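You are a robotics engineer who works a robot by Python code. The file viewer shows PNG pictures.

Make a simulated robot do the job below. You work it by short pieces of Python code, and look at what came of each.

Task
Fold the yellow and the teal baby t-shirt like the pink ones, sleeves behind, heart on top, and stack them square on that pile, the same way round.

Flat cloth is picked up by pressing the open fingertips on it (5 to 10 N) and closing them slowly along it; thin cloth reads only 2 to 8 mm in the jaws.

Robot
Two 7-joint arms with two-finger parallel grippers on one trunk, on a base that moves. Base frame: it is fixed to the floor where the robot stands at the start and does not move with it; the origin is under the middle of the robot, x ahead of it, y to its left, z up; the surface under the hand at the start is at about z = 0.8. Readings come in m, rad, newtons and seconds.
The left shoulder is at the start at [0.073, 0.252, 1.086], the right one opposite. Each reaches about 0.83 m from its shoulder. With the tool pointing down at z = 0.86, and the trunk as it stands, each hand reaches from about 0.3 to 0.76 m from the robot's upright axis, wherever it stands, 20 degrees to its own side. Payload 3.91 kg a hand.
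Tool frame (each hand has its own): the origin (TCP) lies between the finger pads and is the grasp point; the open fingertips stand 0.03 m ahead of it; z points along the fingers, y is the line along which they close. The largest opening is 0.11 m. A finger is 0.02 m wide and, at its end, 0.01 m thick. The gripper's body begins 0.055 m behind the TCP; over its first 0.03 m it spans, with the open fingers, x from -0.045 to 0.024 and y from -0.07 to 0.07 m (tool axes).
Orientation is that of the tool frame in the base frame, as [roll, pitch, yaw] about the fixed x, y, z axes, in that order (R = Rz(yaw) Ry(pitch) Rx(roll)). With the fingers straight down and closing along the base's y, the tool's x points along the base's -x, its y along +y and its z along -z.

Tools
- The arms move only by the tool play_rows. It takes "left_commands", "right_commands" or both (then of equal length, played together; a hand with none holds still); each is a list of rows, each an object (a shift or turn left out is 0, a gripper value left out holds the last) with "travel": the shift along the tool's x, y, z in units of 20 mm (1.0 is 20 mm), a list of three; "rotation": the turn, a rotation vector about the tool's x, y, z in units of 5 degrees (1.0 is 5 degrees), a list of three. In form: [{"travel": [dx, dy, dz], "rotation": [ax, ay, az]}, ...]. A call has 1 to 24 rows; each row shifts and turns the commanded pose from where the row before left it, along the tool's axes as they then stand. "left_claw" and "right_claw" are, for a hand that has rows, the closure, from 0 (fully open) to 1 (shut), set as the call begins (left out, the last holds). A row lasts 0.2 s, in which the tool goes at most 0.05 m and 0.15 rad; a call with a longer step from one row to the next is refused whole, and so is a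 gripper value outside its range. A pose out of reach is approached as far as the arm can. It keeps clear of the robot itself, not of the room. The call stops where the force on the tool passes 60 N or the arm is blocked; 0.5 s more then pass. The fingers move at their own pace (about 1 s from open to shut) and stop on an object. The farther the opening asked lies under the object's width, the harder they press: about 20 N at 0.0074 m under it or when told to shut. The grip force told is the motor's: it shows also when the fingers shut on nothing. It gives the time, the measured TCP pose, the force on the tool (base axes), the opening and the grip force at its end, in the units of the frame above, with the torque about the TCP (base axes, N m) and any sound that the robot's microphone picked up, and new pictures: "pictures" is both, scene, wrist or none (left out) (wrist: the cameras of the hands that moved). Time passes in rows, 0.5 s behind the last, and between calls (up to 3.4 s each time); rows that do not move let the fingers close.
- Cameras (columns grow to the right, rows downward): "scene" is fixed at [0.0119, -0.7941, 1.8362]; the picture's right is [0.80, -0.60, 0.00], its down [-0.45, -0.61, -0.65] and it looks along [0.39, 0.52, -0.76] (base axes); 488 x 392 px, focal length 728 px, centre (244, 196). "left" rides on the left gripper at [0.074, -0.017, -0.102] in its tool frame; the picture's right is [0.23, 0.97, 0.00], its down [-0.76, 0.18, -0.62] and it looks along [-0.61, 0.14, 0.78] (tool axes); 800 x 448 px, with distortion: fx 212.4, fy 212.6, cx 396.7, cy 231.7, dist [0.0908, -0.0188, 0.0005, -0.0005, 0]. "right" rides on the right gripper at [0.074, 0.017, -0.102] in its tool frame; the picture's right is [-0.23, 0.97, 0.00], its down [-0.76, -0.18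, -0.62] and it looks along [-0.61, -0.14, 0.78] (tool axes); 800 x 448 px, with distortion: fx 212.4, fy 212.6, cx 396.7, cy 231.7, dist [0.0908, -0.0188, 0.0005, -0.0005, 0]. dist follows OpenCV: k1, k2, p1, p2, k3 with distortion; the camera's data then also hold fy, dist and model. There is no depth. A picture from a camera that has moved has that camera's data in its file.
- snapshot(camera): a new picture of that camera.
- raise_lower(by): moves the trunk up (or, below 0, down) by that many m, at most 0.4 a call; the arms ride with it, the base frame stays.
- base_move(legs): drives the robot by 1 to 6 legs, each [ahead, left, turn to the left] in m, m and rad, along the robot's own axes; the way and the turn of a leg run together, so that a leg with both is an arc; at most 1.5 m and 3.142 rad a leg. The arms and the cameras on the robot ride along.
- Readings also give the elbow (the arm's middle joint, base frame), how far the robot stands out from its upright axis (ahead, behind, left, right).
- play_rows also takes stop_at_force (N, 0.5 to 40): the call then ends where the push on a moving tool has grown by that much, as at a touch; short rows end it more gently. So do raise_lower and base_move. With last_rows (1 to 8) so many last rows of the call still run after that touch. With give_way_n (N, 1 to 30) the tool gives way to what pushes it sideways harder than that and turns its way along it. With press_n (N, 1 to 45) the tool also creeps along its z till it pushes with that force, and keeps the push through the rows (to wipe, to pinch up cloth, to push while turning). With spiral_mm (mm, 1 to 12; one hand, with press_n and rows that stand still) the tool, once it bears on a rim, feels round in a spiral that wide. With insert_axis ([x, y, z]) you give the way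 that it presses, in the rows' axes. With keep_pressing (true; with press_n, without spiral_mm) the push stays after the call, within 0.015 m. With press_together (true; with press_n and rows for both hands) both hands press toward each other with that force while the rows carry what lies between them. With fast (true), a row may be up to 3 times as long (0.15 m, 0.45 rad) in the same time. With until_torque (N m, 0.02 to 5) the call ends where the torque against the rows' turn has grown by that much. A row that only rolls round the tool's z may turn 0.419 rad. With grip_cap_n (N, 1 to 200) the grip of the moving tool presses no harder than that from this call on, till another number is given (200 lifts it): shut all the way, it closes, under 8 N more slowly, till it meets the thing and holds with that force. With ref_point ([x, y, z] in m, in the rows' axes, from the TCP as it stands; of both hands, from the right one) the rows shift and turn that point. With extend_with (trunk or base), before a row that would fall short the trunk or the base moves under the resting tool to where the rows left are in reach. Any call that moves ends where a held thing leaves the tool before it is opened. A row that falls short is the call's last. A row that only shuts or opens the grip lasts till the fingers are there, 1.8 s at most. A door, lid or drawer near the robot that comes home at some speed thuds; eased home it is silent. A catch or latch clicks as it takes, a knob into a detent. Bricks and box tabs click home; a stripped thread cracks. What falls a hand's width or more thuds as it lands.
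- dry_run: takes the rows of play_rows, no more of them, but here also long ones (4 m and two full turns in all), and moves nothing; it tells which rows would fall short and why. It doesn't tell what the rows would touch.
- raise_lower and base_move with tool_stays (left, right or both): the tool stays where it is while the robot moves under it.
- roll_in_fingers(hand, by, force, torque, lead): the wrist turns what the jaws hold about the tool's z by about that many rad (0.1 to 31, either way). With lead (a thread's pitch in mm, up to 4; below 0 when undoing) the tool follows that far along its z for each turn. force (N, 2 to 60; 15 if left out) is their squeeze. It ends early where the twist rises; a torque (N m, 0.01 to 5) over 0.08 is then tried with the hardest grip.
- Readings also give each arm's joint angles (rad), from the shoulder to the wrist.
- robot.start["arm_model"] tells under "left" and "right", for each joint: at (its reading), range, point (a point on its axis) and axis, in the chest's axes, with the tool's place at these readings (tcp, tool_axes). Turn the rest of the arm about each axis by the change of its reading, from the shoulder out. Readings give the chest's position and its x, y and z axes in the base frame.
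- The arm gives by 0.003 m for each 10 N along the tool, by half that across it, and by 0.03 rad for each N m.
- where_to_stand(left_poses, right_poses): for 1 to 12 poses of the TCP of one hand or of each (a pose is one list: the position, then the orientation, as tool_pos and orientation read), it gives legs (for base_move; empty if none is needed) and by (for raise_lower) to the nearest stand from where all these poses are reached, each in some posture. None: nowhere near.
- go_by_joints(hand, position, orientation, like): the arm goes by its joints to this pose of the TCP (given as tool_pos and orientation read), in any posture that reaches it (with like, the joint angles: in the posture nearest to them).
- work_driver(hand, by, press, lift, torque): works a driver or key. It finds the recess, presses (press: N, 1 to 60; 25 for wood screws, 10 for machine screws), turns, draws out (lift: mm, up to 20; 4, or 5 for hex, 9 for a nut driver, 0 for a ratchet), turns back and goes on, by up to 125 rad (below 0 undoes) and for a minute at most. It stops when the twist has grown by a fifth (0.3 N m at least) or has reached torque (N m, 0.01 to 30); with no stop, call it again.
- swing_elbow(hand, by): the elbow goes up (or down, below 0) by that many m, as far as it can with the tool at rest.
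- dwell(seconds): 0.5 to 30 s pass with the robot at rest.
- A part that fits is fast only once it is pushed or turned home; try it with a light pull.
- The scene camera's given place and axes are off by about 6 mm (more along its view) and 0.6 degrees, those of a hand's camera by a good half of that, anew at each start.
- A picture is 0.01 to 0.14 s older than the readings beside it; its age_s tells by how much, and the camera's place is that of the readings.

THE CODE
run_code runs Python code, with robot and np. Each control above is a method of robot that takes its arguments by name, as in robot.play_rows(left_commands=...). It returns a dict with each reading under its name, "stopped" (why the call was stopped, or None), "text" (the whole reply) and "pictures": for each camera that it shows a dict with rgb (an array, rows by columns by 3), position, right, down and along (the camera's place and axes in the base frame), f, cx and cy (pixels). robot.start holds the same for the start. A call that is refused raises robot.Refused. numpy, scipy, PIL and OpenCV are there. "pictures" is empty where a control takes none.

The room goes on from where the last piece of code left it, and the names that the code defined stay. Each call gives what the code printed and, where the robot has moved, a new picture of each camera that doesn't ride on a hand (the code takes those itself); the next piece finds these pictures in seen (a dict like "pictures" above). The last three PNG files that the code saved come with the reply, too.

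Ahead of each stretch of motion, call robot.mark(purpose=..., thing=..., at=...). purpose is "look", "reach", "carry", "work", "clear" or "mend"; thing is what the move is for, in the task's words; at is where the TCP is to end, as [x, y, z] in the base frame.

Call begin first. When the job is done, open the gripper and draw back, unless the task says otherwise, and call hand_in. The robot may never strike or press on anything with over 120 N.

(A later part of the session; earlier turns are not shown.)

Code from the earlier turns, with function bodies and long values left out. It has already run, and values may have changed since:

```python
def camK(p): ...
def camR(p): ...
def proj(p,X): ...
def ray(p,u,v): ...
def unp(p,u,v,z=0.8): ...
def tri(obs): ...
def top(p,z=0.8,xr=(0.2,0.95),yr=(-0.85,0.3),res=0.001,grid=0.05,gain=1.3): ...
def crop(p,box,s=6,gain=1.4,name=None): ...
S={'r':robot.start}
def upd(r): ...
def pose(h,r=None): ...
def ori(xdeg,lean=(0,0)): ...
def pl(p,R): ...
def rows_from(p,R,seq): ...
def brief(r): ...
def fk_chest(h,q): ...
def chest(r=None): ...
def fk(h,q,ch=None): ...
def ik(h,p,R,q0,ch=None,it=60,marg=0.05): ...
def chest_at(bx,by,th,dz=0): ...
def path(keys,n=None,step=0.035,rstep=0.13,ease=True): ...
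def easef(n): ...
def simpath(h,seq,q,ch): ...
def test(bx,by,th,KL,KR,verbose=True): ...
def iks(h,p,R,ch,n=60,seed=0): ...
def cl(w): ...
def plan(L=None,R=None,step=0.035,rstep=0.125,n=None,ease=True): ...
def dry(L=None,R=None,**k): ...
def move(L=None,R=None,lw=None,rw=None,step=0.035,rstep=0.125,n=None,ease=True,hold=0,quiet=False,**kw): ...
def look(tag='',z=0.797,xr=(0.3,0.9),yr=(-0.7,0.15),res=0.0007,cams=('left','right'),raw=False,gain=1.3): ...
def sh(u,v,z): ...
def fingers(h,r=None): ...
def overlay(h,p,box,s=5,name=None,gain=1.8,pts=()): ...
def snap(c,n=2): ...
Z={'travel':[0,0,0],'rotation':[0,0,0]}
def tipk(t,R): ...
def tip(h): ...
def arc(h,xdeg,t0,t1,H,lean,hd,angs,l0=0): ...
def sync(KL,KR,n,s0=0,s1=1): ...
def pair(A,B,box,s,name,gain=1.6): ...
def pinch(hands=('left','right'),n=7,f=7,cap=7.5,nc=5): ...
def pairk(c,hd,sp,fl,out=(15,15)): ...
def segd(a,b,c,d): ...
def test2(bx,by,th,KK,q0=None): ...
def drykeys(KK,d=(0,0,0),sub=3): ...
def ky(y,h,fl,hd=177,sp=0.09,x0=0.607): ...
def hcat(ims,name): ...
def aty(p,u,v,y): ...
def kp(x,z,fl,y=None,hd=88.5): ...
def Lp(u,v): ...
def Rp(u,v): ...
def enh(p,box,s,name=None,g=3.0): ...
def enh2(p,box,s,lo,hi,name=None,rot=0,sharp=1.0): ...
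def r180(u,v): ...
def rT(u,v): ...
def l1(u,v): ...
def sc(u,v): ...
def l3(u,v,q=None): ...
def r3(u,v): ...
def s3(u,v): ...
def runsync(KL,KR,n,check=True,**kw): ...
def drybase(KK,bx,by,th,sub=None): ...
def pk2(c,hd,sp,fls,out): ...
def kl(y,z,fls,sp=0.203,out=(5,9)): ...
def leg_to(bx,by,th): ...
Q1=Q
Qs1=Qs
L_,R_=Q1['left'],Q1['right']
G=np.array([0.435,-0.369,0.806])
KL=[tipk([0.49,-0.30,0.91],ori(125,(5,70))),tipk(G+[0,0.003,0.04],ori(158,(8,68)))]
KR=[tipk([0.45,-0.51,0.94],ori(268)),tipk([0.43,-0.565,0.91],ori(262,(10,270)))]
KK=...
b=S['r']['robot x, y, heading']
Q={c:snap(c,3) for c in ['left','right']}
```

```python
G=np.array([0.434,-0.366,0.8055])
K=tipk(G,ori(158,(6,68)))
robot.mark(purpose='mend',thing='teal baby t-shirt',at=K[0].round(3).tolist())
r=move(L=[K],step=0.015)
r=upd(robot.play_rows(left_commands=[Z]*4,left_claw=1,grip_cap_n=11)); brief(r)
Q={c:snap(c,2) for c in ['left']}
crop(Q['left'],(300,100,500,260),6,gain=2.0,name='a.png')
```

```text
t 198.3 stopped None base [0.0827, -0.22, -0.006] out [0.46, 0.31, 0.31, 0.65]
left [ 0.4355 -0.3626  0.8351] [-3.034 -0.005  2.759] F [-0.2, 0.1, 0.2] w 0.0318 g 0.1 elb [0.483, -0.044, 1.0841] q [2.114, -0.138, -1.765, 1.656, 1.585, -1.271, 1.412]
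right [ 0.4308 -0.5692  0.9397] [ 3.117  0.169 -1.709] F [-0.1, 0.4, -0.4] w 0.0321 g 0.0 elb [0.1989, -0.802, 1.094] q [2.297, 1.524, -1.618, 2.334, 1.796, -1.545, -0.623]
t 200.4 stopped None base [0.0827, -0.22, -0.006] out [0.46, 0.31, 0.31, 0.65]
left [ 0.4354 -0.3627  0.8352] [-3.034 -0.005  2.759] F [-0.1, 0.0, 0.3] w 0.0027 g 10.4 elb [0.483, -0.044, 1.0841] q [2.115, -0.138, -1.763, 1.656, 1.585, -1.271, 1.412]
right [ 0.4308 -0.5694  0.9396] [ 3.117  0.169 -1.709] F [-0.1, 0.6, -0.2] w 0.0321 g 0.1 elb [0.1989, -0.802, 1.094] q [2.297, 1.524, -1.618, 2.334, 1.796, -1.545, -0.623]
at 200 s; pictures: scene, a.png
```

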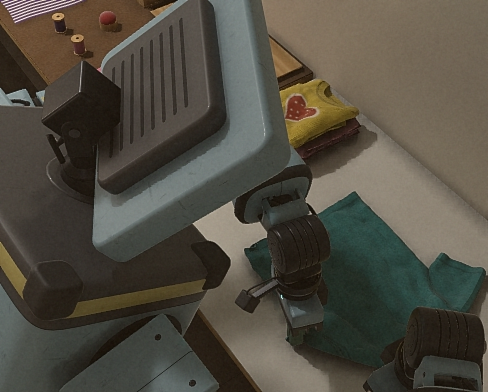

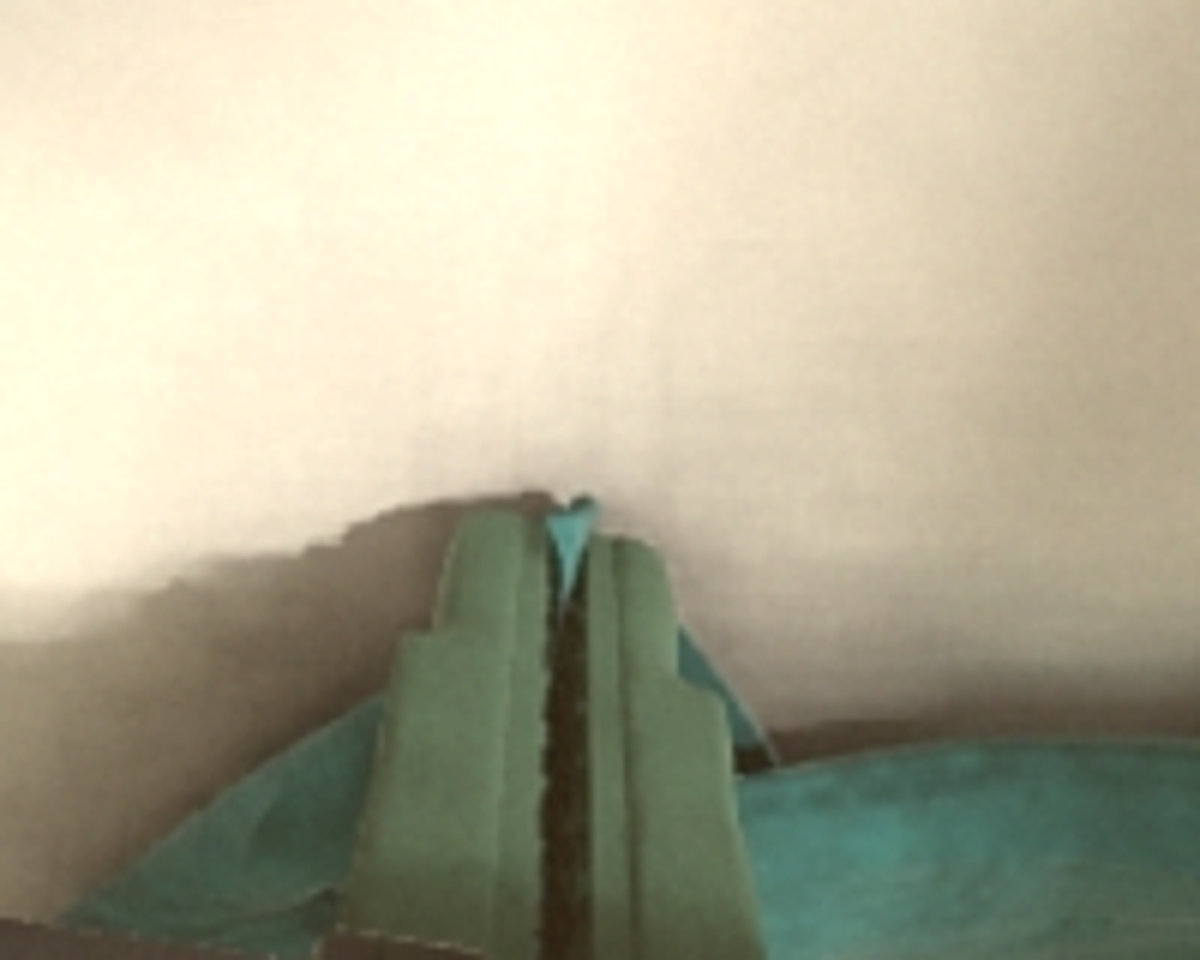

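```python
KL=[tipk([0.443,-0.364,0.855],ori(165,(20,62))),tipk([0.458,-0.37,0.905],ori(175,(42,58)))]
robot.mark(purpose='mend',thing='teal baby t-shirt',at=KL[-1][0].round(3).tolist())
r=move(L=KL,step=0.02,rstep=0.1)
Q={c:snap(c,2) for c in ['left','right']}; Qs=snap('scene',3)
crop(Q['left'],(150,40,650,300),3,gain=2.0,name='a.png')
crop(Q['right'],(200,60,600,290),4,gain=2.0,name='b.png')
crop(Qs,(230,190,488,392),4,gain=2.2,name='c.png')
```

```text
t 202.6 stopped None base [0.0827, -0.22, -0.006] out [0.52, 0.31, 0.33, 0.65]
left [ 0.4688 -0.3526  0.9271] [-2.464 -0.302  2.945] F [0.0, -0.2, -0.4] w 0.0027 g 10.0 elb [0.4868, 0.0589, 1.0381] q [1.946, 0.173, -1.445, 1.695, 1.873, -1.096, 1.333]
right [ 0.4308 -0.5694  0.9396] [ 3.117  0.171 -1.709] F [0.2, 0.4, 0.0] w 0.0321 g 0.0 elb [0.198, -0.8021, 1.094] q [2.297, 1.524, -1.62, 2.334, 1.794, -1.543, -0.623]
at 203 s; pictures: scene, a.png, b.png, c.png
```

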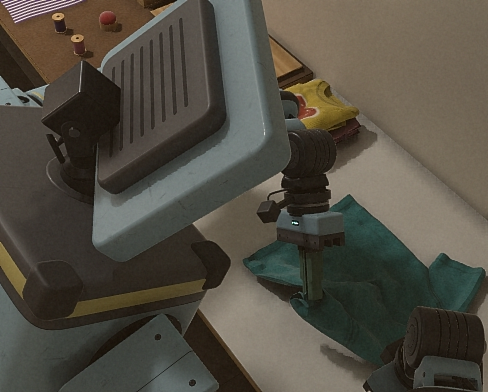

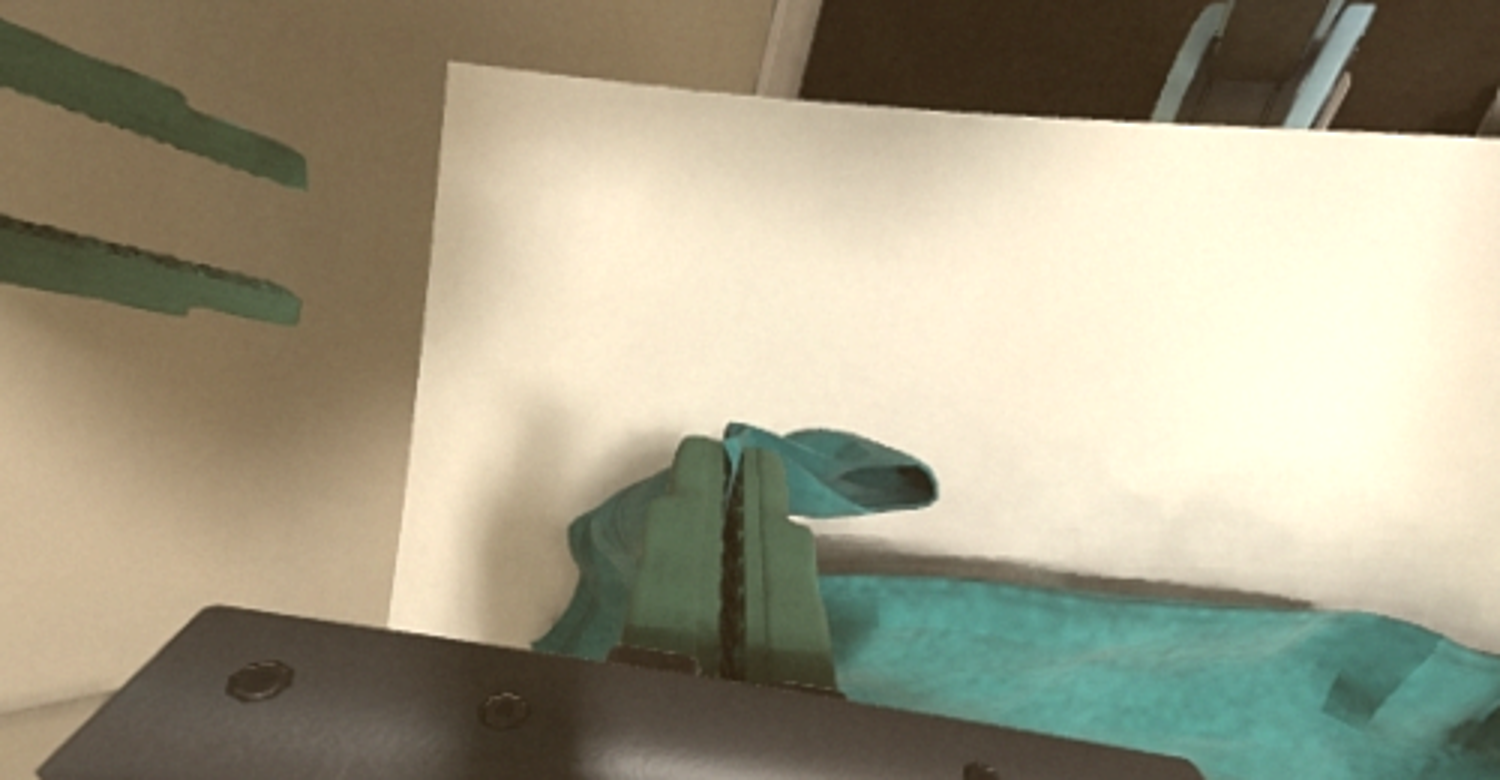

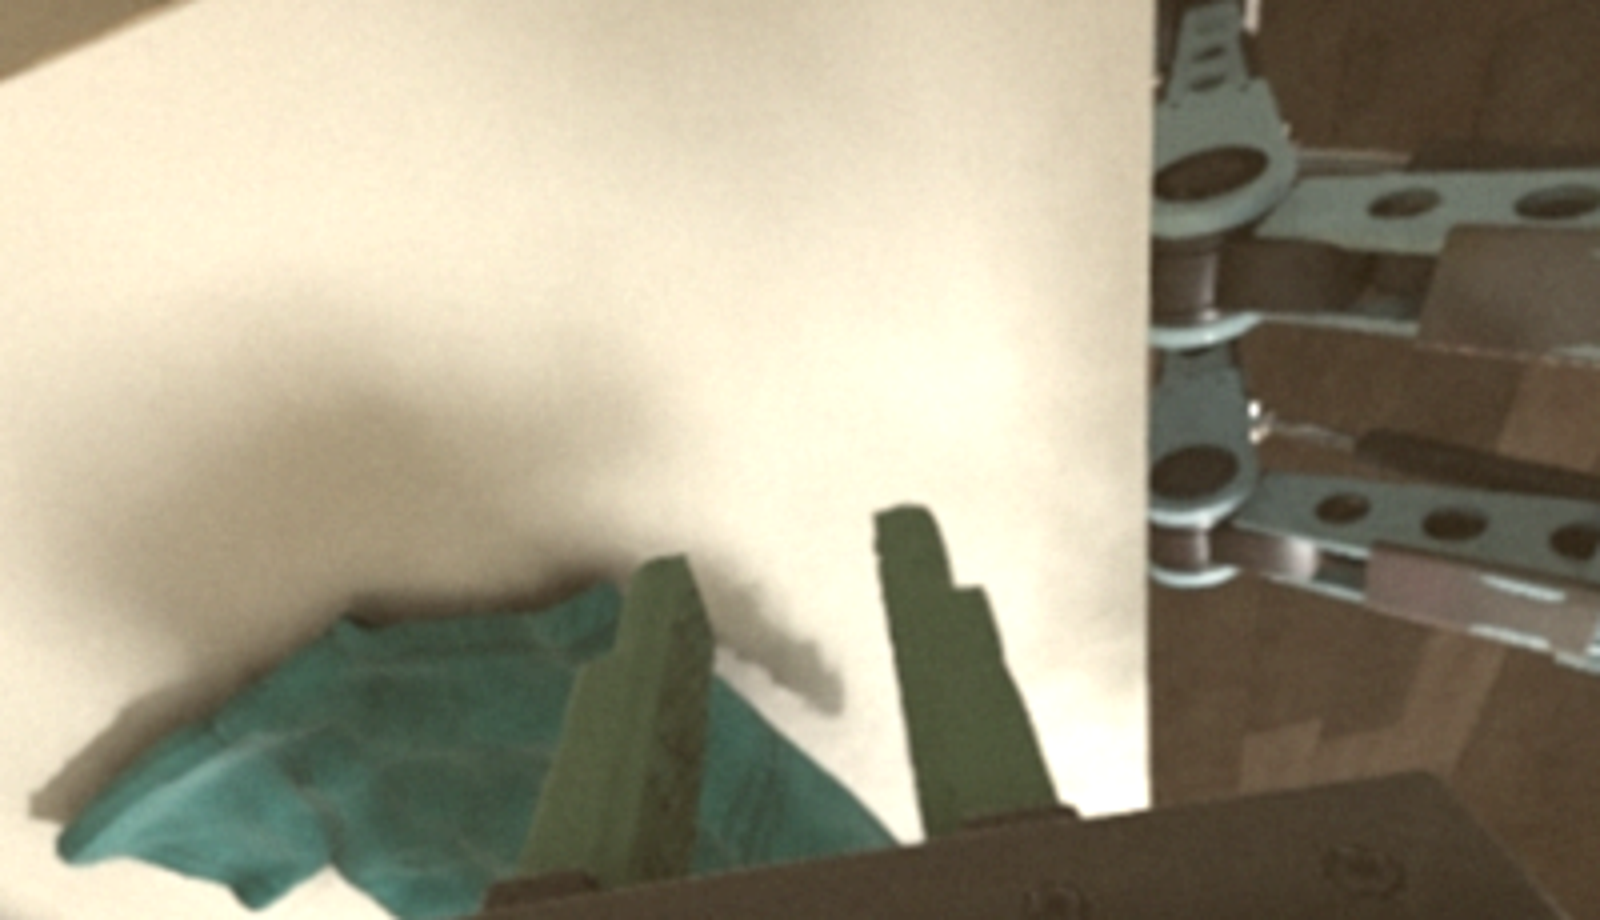

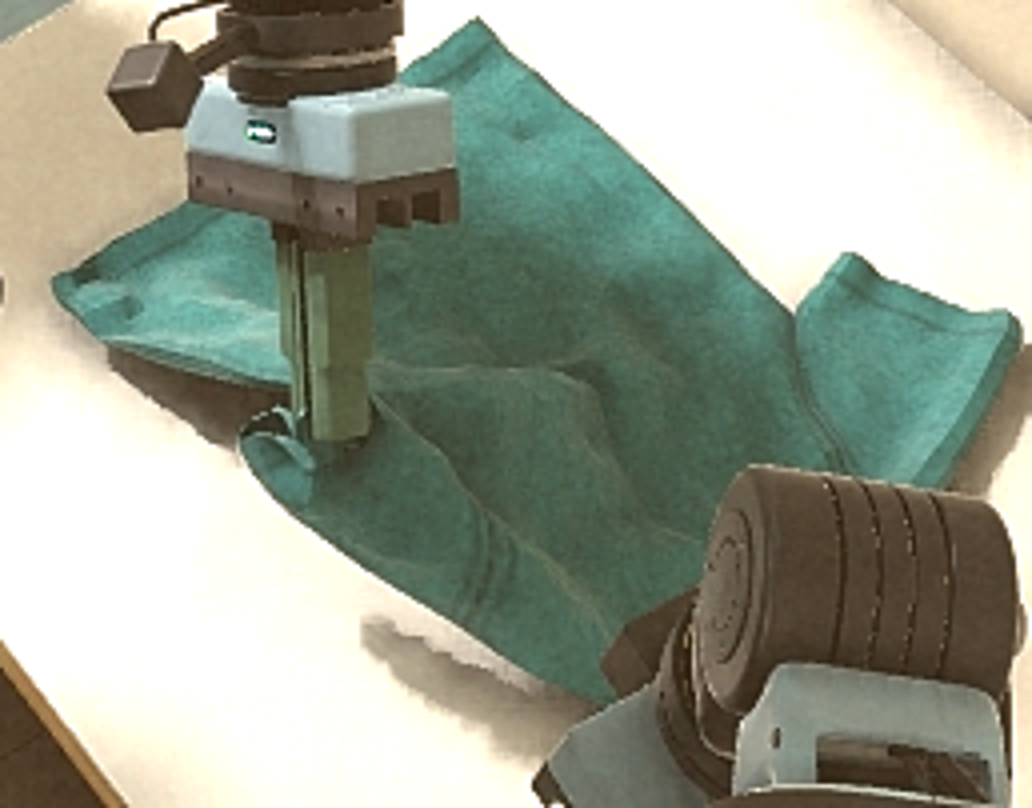

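```python
Q2={c:snap(c,4) for c in ['left','right']}; Qs2=snap('scene',6)
crop(Qs2,(275,275,335,335),14,gain=2.6,name='a.png')
crop(Q2['left'],(320,160,500,270),7,gain=2.2,name='b.png')
for s in [(298.3,291.5),(290.5,297),(295,292.5)]:
    print(s,tri([(Q2['left'],461.8,201.2),(Qs2,*s)]))
    print(s,tri([(Q2['left'],425,183),(Qs2,*s)]))
print(tip('left'))
for z in (0.80,0.82,0.84,0.86): print(z,unp(Q2['left'],461.8,201.2,z).round(3),unp(Q2['left'],425,183,z).round(3),unp(Q2['left'],340,215,z).round(3))
```

```text
(298.3, 291.5) (array([ 0.45465543, -0.33376336,  0.87129623]), [0.006864353237823979, 0.0068643532378239724])
(298.3, 291.5) (array([ 0.4440518 , -0.35034409,  0.90245797]), [0.002652341819958471, 0.0026523418199583516])
(290.5, 297) (array([ 0.44927388, -0.33248062,  0.86182467]), [0.0001317440671491621, 0.0001317440671490272])
(290.5, 297) (array([ 0.43811052, -0.34981486,  0.89590586]), [0.00429052299572689, 0.0042905229957268115])
(295, 292.5) (array([ 0.45237467, -0.33262279,  0.87021395]), [0.004160150429651727, 0.004160150429651847])
(295, 292.5) (array([ 0.44172046, -0.34926083,  0.9019328 ]), [2.927266354249538e-05, 2.927266354249616e-05])
[ 0.45830855 -0.36968744  0.90478523]
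0.8 [ 0.455 -0.347  0.8  ] [ 0.447 -0.394  0.8  ] [ 0.526 -0.515  0.8  ]
0.82 [ 0.453 -0.343  0.82 ] [ 0.446 -0.385  0.82 ] [ 0.519 -0.495  0.82 ]
0.84 [ 0.451 -0.338  0.84 ] [ 0.445 -0.376  0.84 ] [ 0.511 -0.476  0.84 ]
0.86 [ 0.45  -0.333  0.86 ] [ 0.444 -0.368  0.86 ] [ 0.503 -0.457  0.86 ]
at 203 s; pictures: a.png, b.png
```

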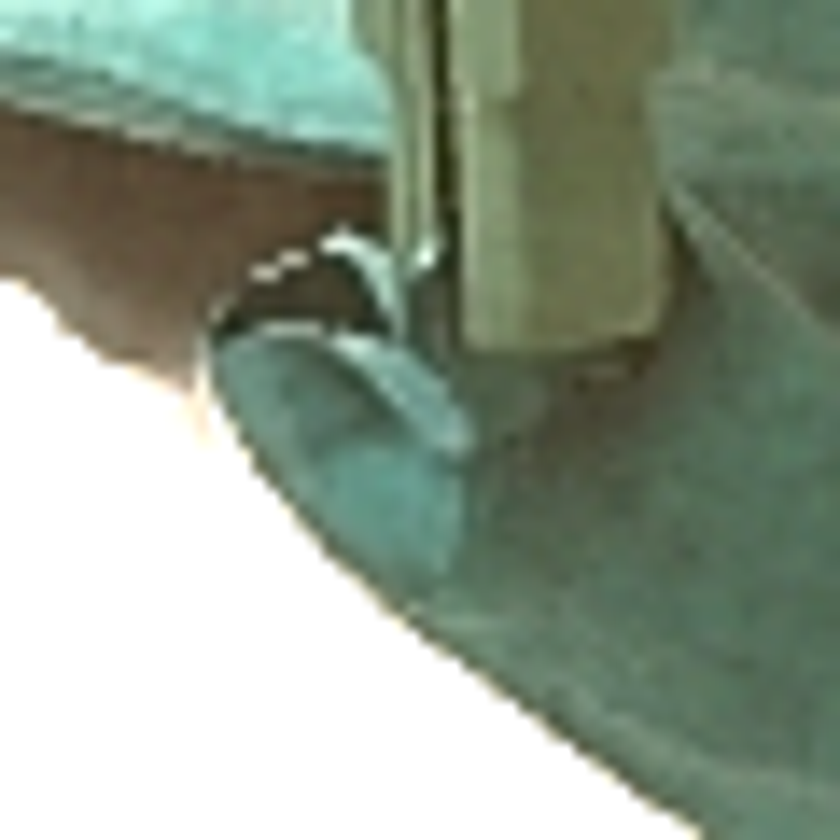

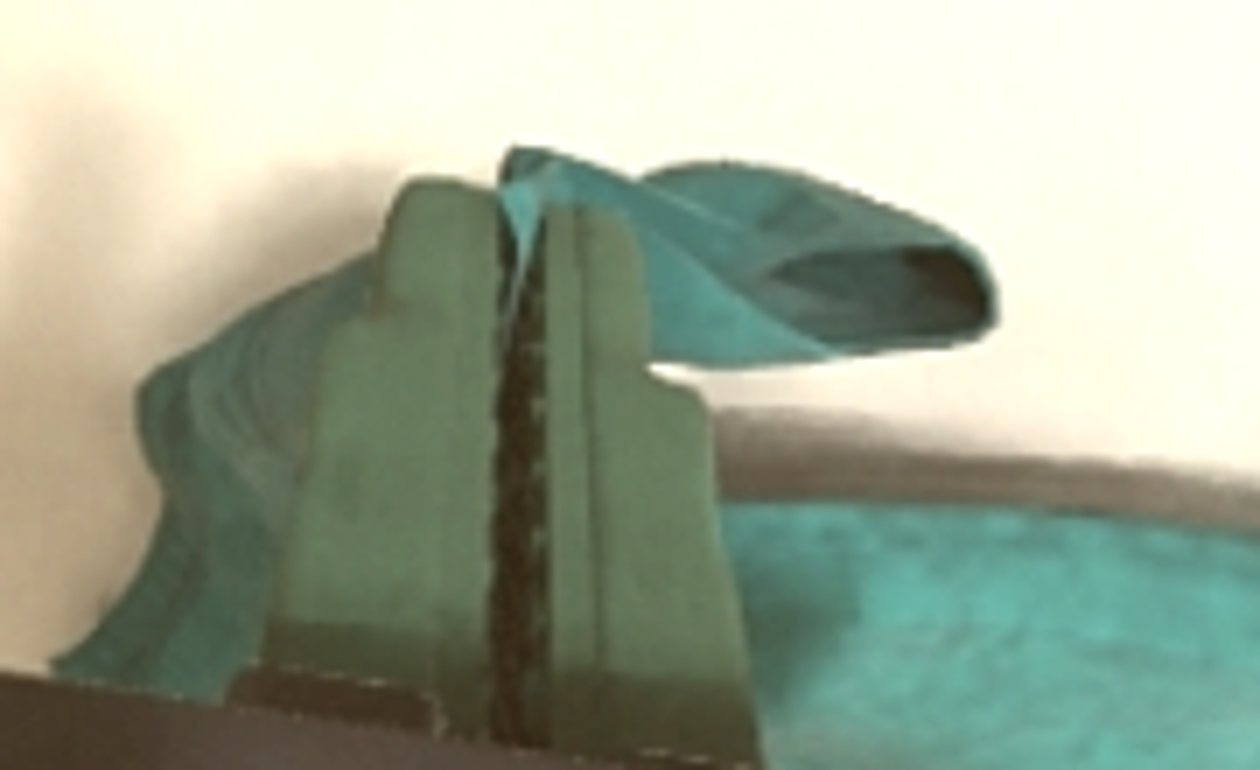

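```python
KL=[tipk([0.443,-0.385,0.888],ori(200,(50,44))),tipk([0.44,-0.39,0.855],ori(215,(52,36)))]
dry(L=KL)
robot.mark(purpose='mend',thing='teal baby t-shirt',at=KL[-1][0].round(3).tolist())
r=move(L=KL,step=0.02,rstep=0.1)
def three(lb=(250,80,550,280),rb=(200,60,600,290),sb=(230,190,488,392)):
    Q={c:snap(c,2) for c in ['left','right']}; Q['scene']=snap('scene',3)
    crop(Q['left'],lb,max(2,1400//(lb[2]-lb[0])),gain=2.0,name='a.png')
    crop(Q['right'],rb,max(2,1400//(rb[2]-rb[0])),gain=2.0,name='b.png')
    crop(Q['scene'],sb,4,gain=2.2,name='c.png'); return Q
Q=three()
```

```text
9 rows; every row is in reach
t 205.2 stopped None base [0.0827, -0.22, -0.006] out [0.56, 0.31, 0.31, 0.65]
left [ 0.4577 -0.3759  0.8733] [-3.124 -0.906 -2.541] F [-0.1, -0.2, -0.1] w 0.0027 g 10.0 elb [0.4809, 0.0029, 1.0058] q [1.866, 0.007, -1.541, 1.344, 2.201, -1.246, 1.785]
right [ 0.4308 -0.5694  0.9396] [ 3.117  0.169 -1.709] F [0.1, 0.3, 0.0] w 0.0321 g 0.1 elb [0.199, -0.802, 1.0929] q [2.3, 1.524, -1.616, 2.334, 1.798, -1.546, -0.621]
at 205 s; pictures: scene, a.png, b.png, c.png
```

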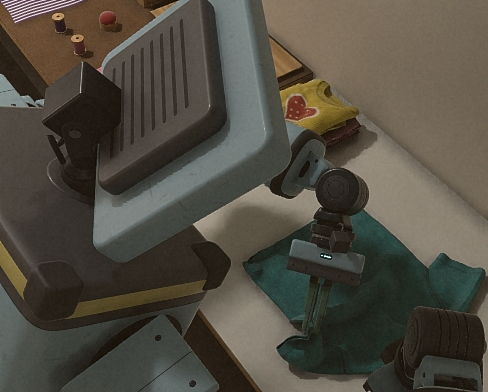

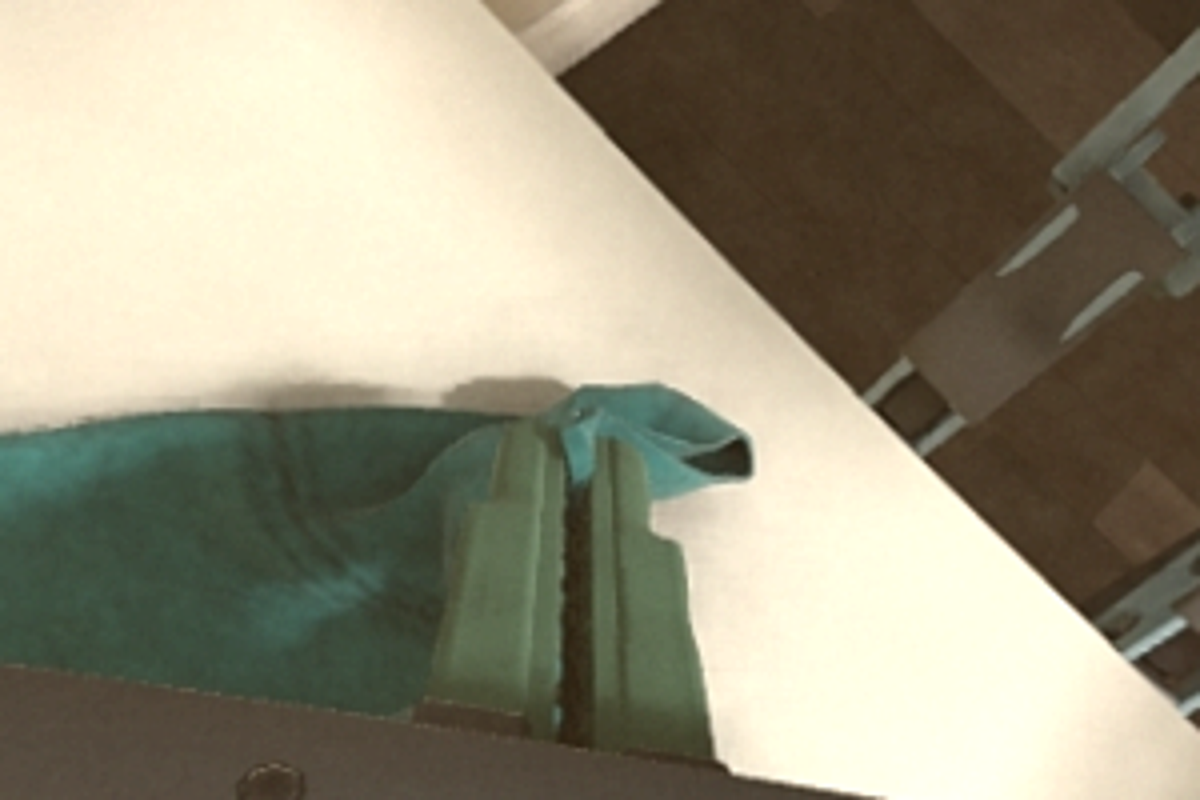

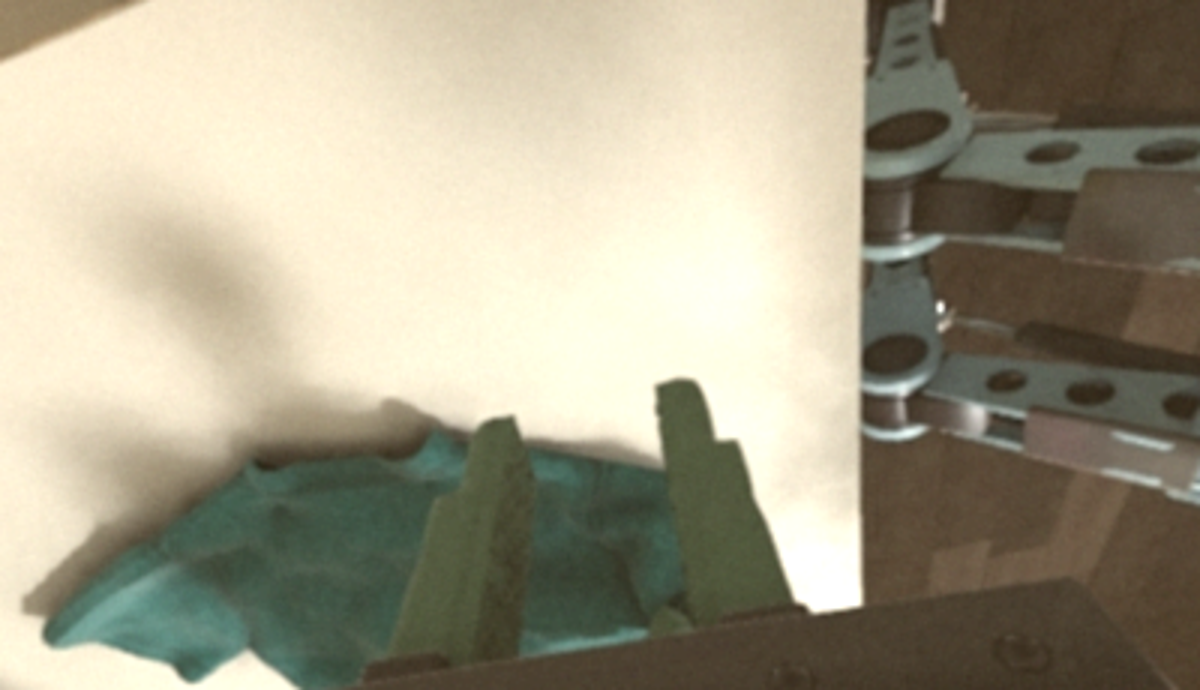

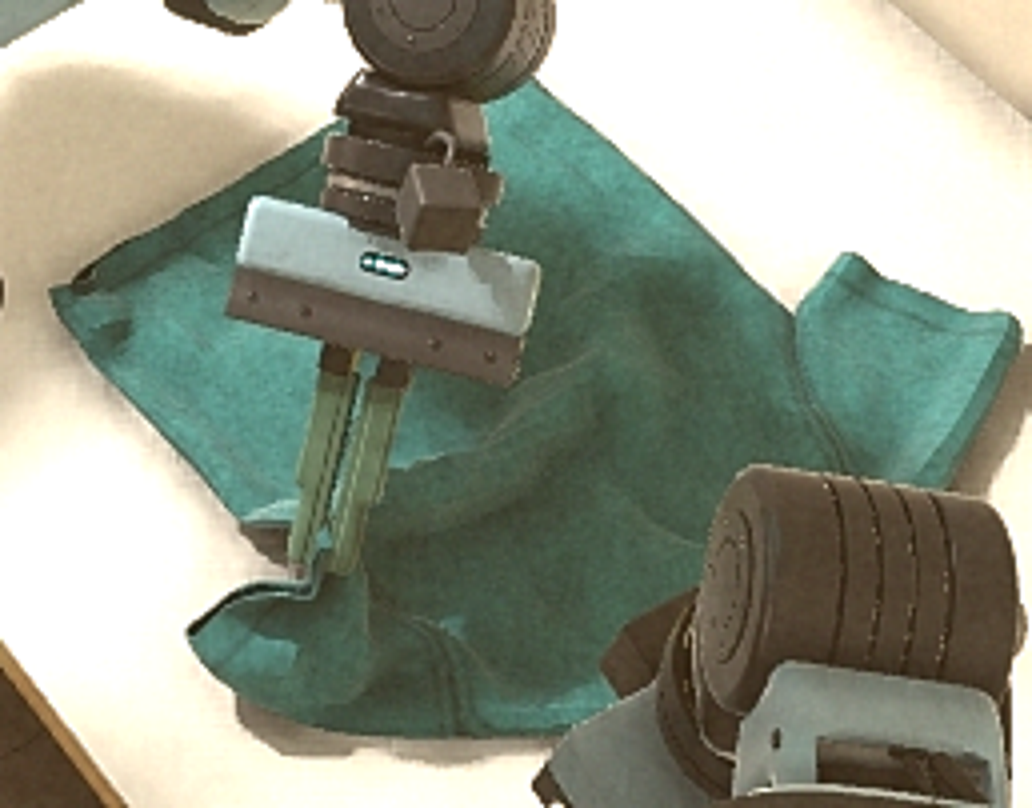

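```python
KL=[tipk([0.448,-0.378,0.835],ori(215,(52,42))),tipk([0.452,-0.36,0.822],ori(212,(50,55)))]
dry(L=KL)
robot.mark(purpose='mend',thing='teal baby t-shirt',at=KL[-1][0].round(3).tolist())
r=move(L=KL,step=0.015,rstep=0.1)
Q=three()
```

```text
4 rows; every row is in reach
t 206.8 stopped None base [0.0827, -0.22, -0.006] out [0.53, 0.31, 0.35, 0.65]
left [ 0.4658 -0.341   0.8412] [-2.705 -0.784 -2.77 ] F [0.0, -0.3, 0.0] w 0.0027 g 10.7 elb [0.4739, 0.076, 0.9892] q [1.806, 0.223, -1.578, 1.625, 1.995, -0.946, 1.71]
right [ 0.4308 -0.5693  0.9395] [ 3.117  0.171 -1.709] F [0.2, 0.5, 0.0] w 0.0321 g 0.1 elb [0.198, -0.8018, 1.0941] q [2.297, 1.524, -1.62, 2.334, 1.794, -1.543, -0.623]
at 207 s; pictures: scene, a.png, b.png, c.png
```

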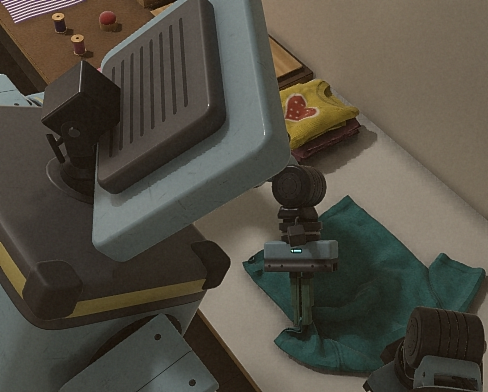

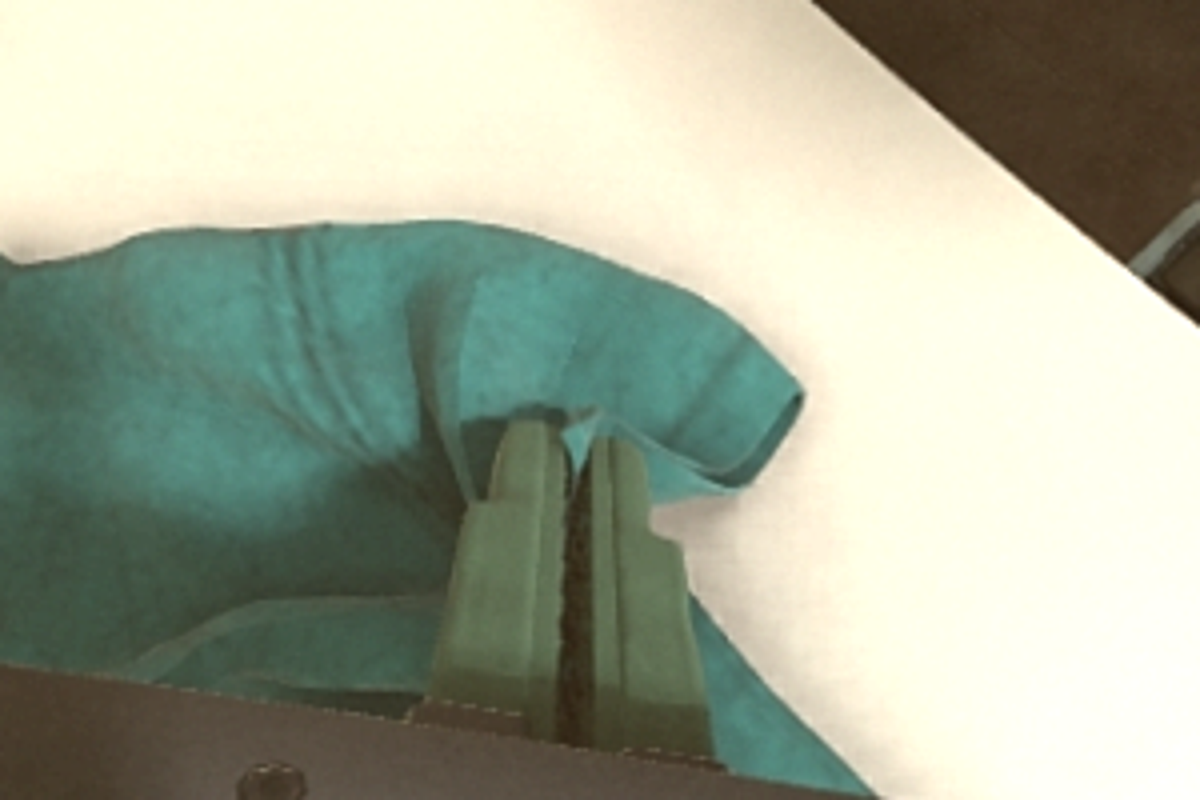

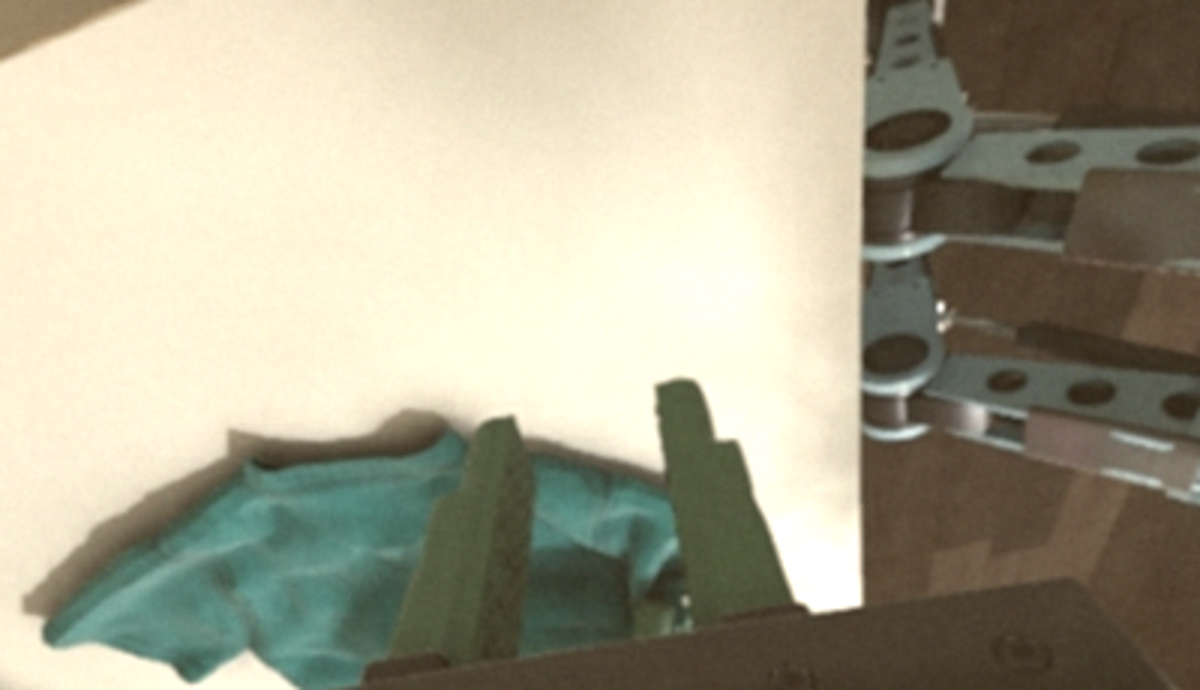

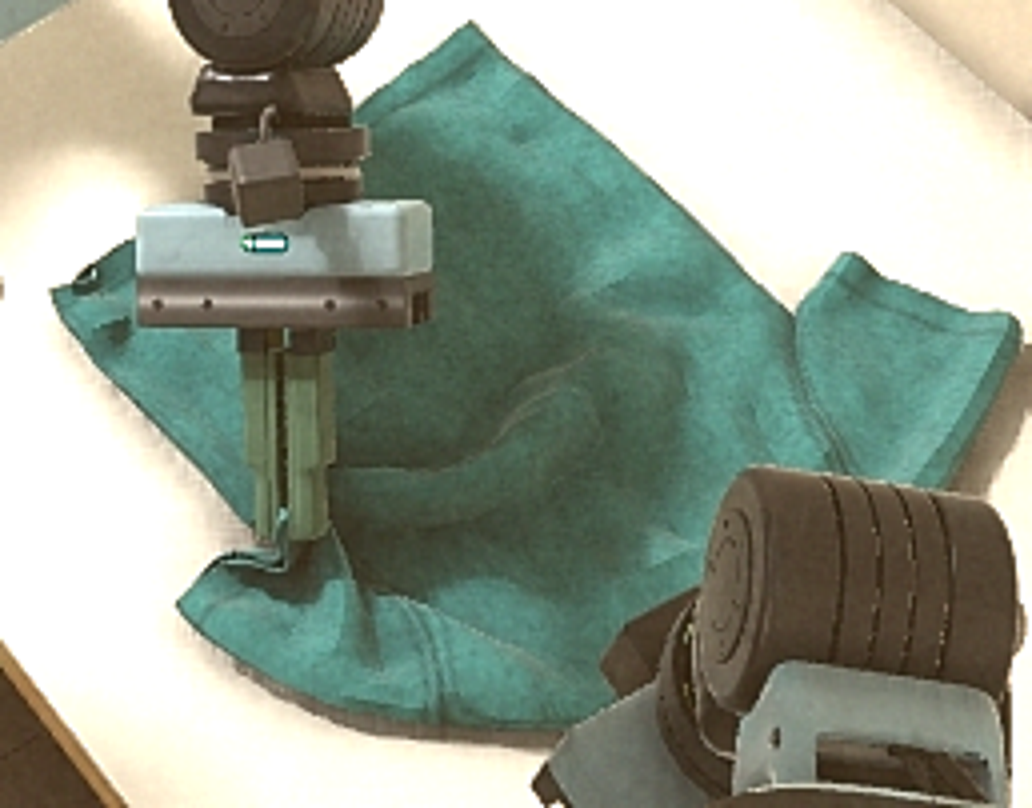

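```python
print(unp(Q['left'],250+804/4-.5,80+392/4-.5,0.803),unp(Q['scene'],230+177/4-.5,190+603/4-.5,0.803),unp(Q['scene'],230+51/4-.5,190+291/4-.5,0.803))
KL=[tipk([0.465,-0.335,0.865],ori(200,(40,58))),tipk([0.485,-0.27,0.905],ori(150,(15,70))),tipk([0.487,-0.205,0.89],ori(88))]
KR=[tipk([0.425,-0.54,0.91],ori(262,(8,270))),tipk([0.42,-0.48,0.905],ori(268,(4,270))),tipk([0.418,-0.425,0.89],ori(275))]
KK=list(zip(KL,KR))
drykeys(KK)
KK2=KK+[(tipk([0.487,-0.205,0.80],ori(88)),tipk([0.42,-0.375,0.80],ori(300))),(tipk([0.487,-0.19,0.82],ori(88)),tipk([0.40,-0.45,0.82],ori(255)))]
drykeys(KK2)
b=S['r']['robot x, y, heading']; test2(b[0],b[1],np.degrees(b[2]),KK2)
```

```text
[ 0.40511882 -0.34742994  0.803     ] [ 0.40232367 -0.35191605  0.803     ] [ 0.45348627 -0.19892071  0.803     ]
every row is in reach
right hand would fall short: row 15 (row 15: joint 4 at its end (1 is at the shoulder); short by 0.013 m and 0.122 rad; the last pose is in reach with the trunk moved by 0.05 m; with extend_with the robot looks for a place from which the rows are in reach)
 l [ 0.48 -0.32  0.89] e0.000 [ 2.   0.3 -1.6  1.8  1.9 -1.   1.7] elb[0.49 0.09 1.04]
 r [ 0.42 -0.54  0.94] e0.000 [ 2.3  1.5 -1.6  2.4  1.8 -1.5 -0.5] elb[ 0.22 -0.8   1.1 ]
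    arm gap 0.385
 l [ 0.49 -0.26  0.93] e0.000 [ 2.2  0.3 -1.6  1.9  1.7 -1.3  1.1] elb[0.49 0.09 1.12]
 r [ 0.42 -0.48  0.93] e0.004 [ 2.3  1.2 -1.6  2.5  1.7 -1.5 -0.3] elb[ 0.3  -0.78  1.11]
    arm gap 0.291
 l [ 0.49 -0.2   0.92] e0.000 [ 2.2  0.3 -1.6  2.   1.7 -1.5  0.1] elb[0.48 0.1  1.13]
 r [ 0.42 -0.42  0.92] e0.005 [ 2.3  1.  -1.7  2.5  1.7 -1.5 -0.2] elb[ 0.37 -0.73  1.13]
    arm gap 0.229
 l [ 0.49 -0.2   0.83] e0.000 [ 2.1  0.3 -1.8  2.   1.5 -1.4  0.1] elb[0.49 0.1  1.08]
 r [ 0.42 -0.38  0.83] e0.003 [ 2.1  0.7 -1.8  2.4  1.4 -1.4 -0.4] elb[ 0.42 -0.68  1.08]
    arm gap 0.183
 l [ 0.49 -0.19  0.85] e0.000 [ 2.1  0.3 -1.7  2.   1.5 -1.4  0.1] elb[0.48 0.11 1.09]
 r [ 0.4  -0.45  0.85] e0.019 [ 2.3  1.  -2.   2.5  1.5 -1.3  0.1] elb[ 0.36 -0.74  1.11]
    arm gap 0.266
at 207 s; pictures: scene
```

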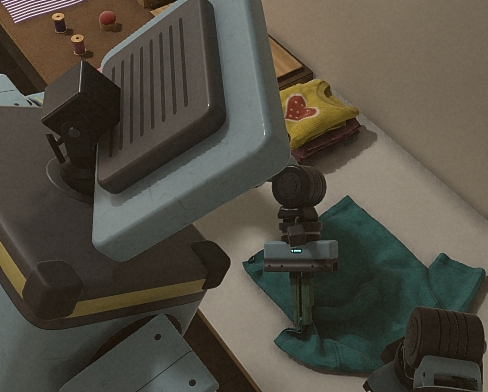

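```python
robot.mark(purpose='reach',thing='teal baby t-shirt',at=KL[-1][0].round(3).tolist())
r=upd(robot.play_rows(left_commands=[Z]*2,left_claw=cl(0.032)))
KR=[tipk([0.432,-0.545,0.91],ori(262,(8,270))),tipk([0.43,-0.49,0.905],ori(268,(4,270))),tipk([0.428,-0.43,0.89],ori(272))]
r=runsync(KL,KR,22)
Q=look(z=0.803,xr=(0.33,0.7),yr=(-0.58,-0.12),res=0.0004,gain=2.0)
Qs=snap('scene',3); crop(Qs,(230,190,488,392),4,gain=2.2,name='c.png')
```

```text
every row is in reach 9.4 0.013
NOT RUN
at 208 s; pictures: scene, left.png, right.png, c.png
```

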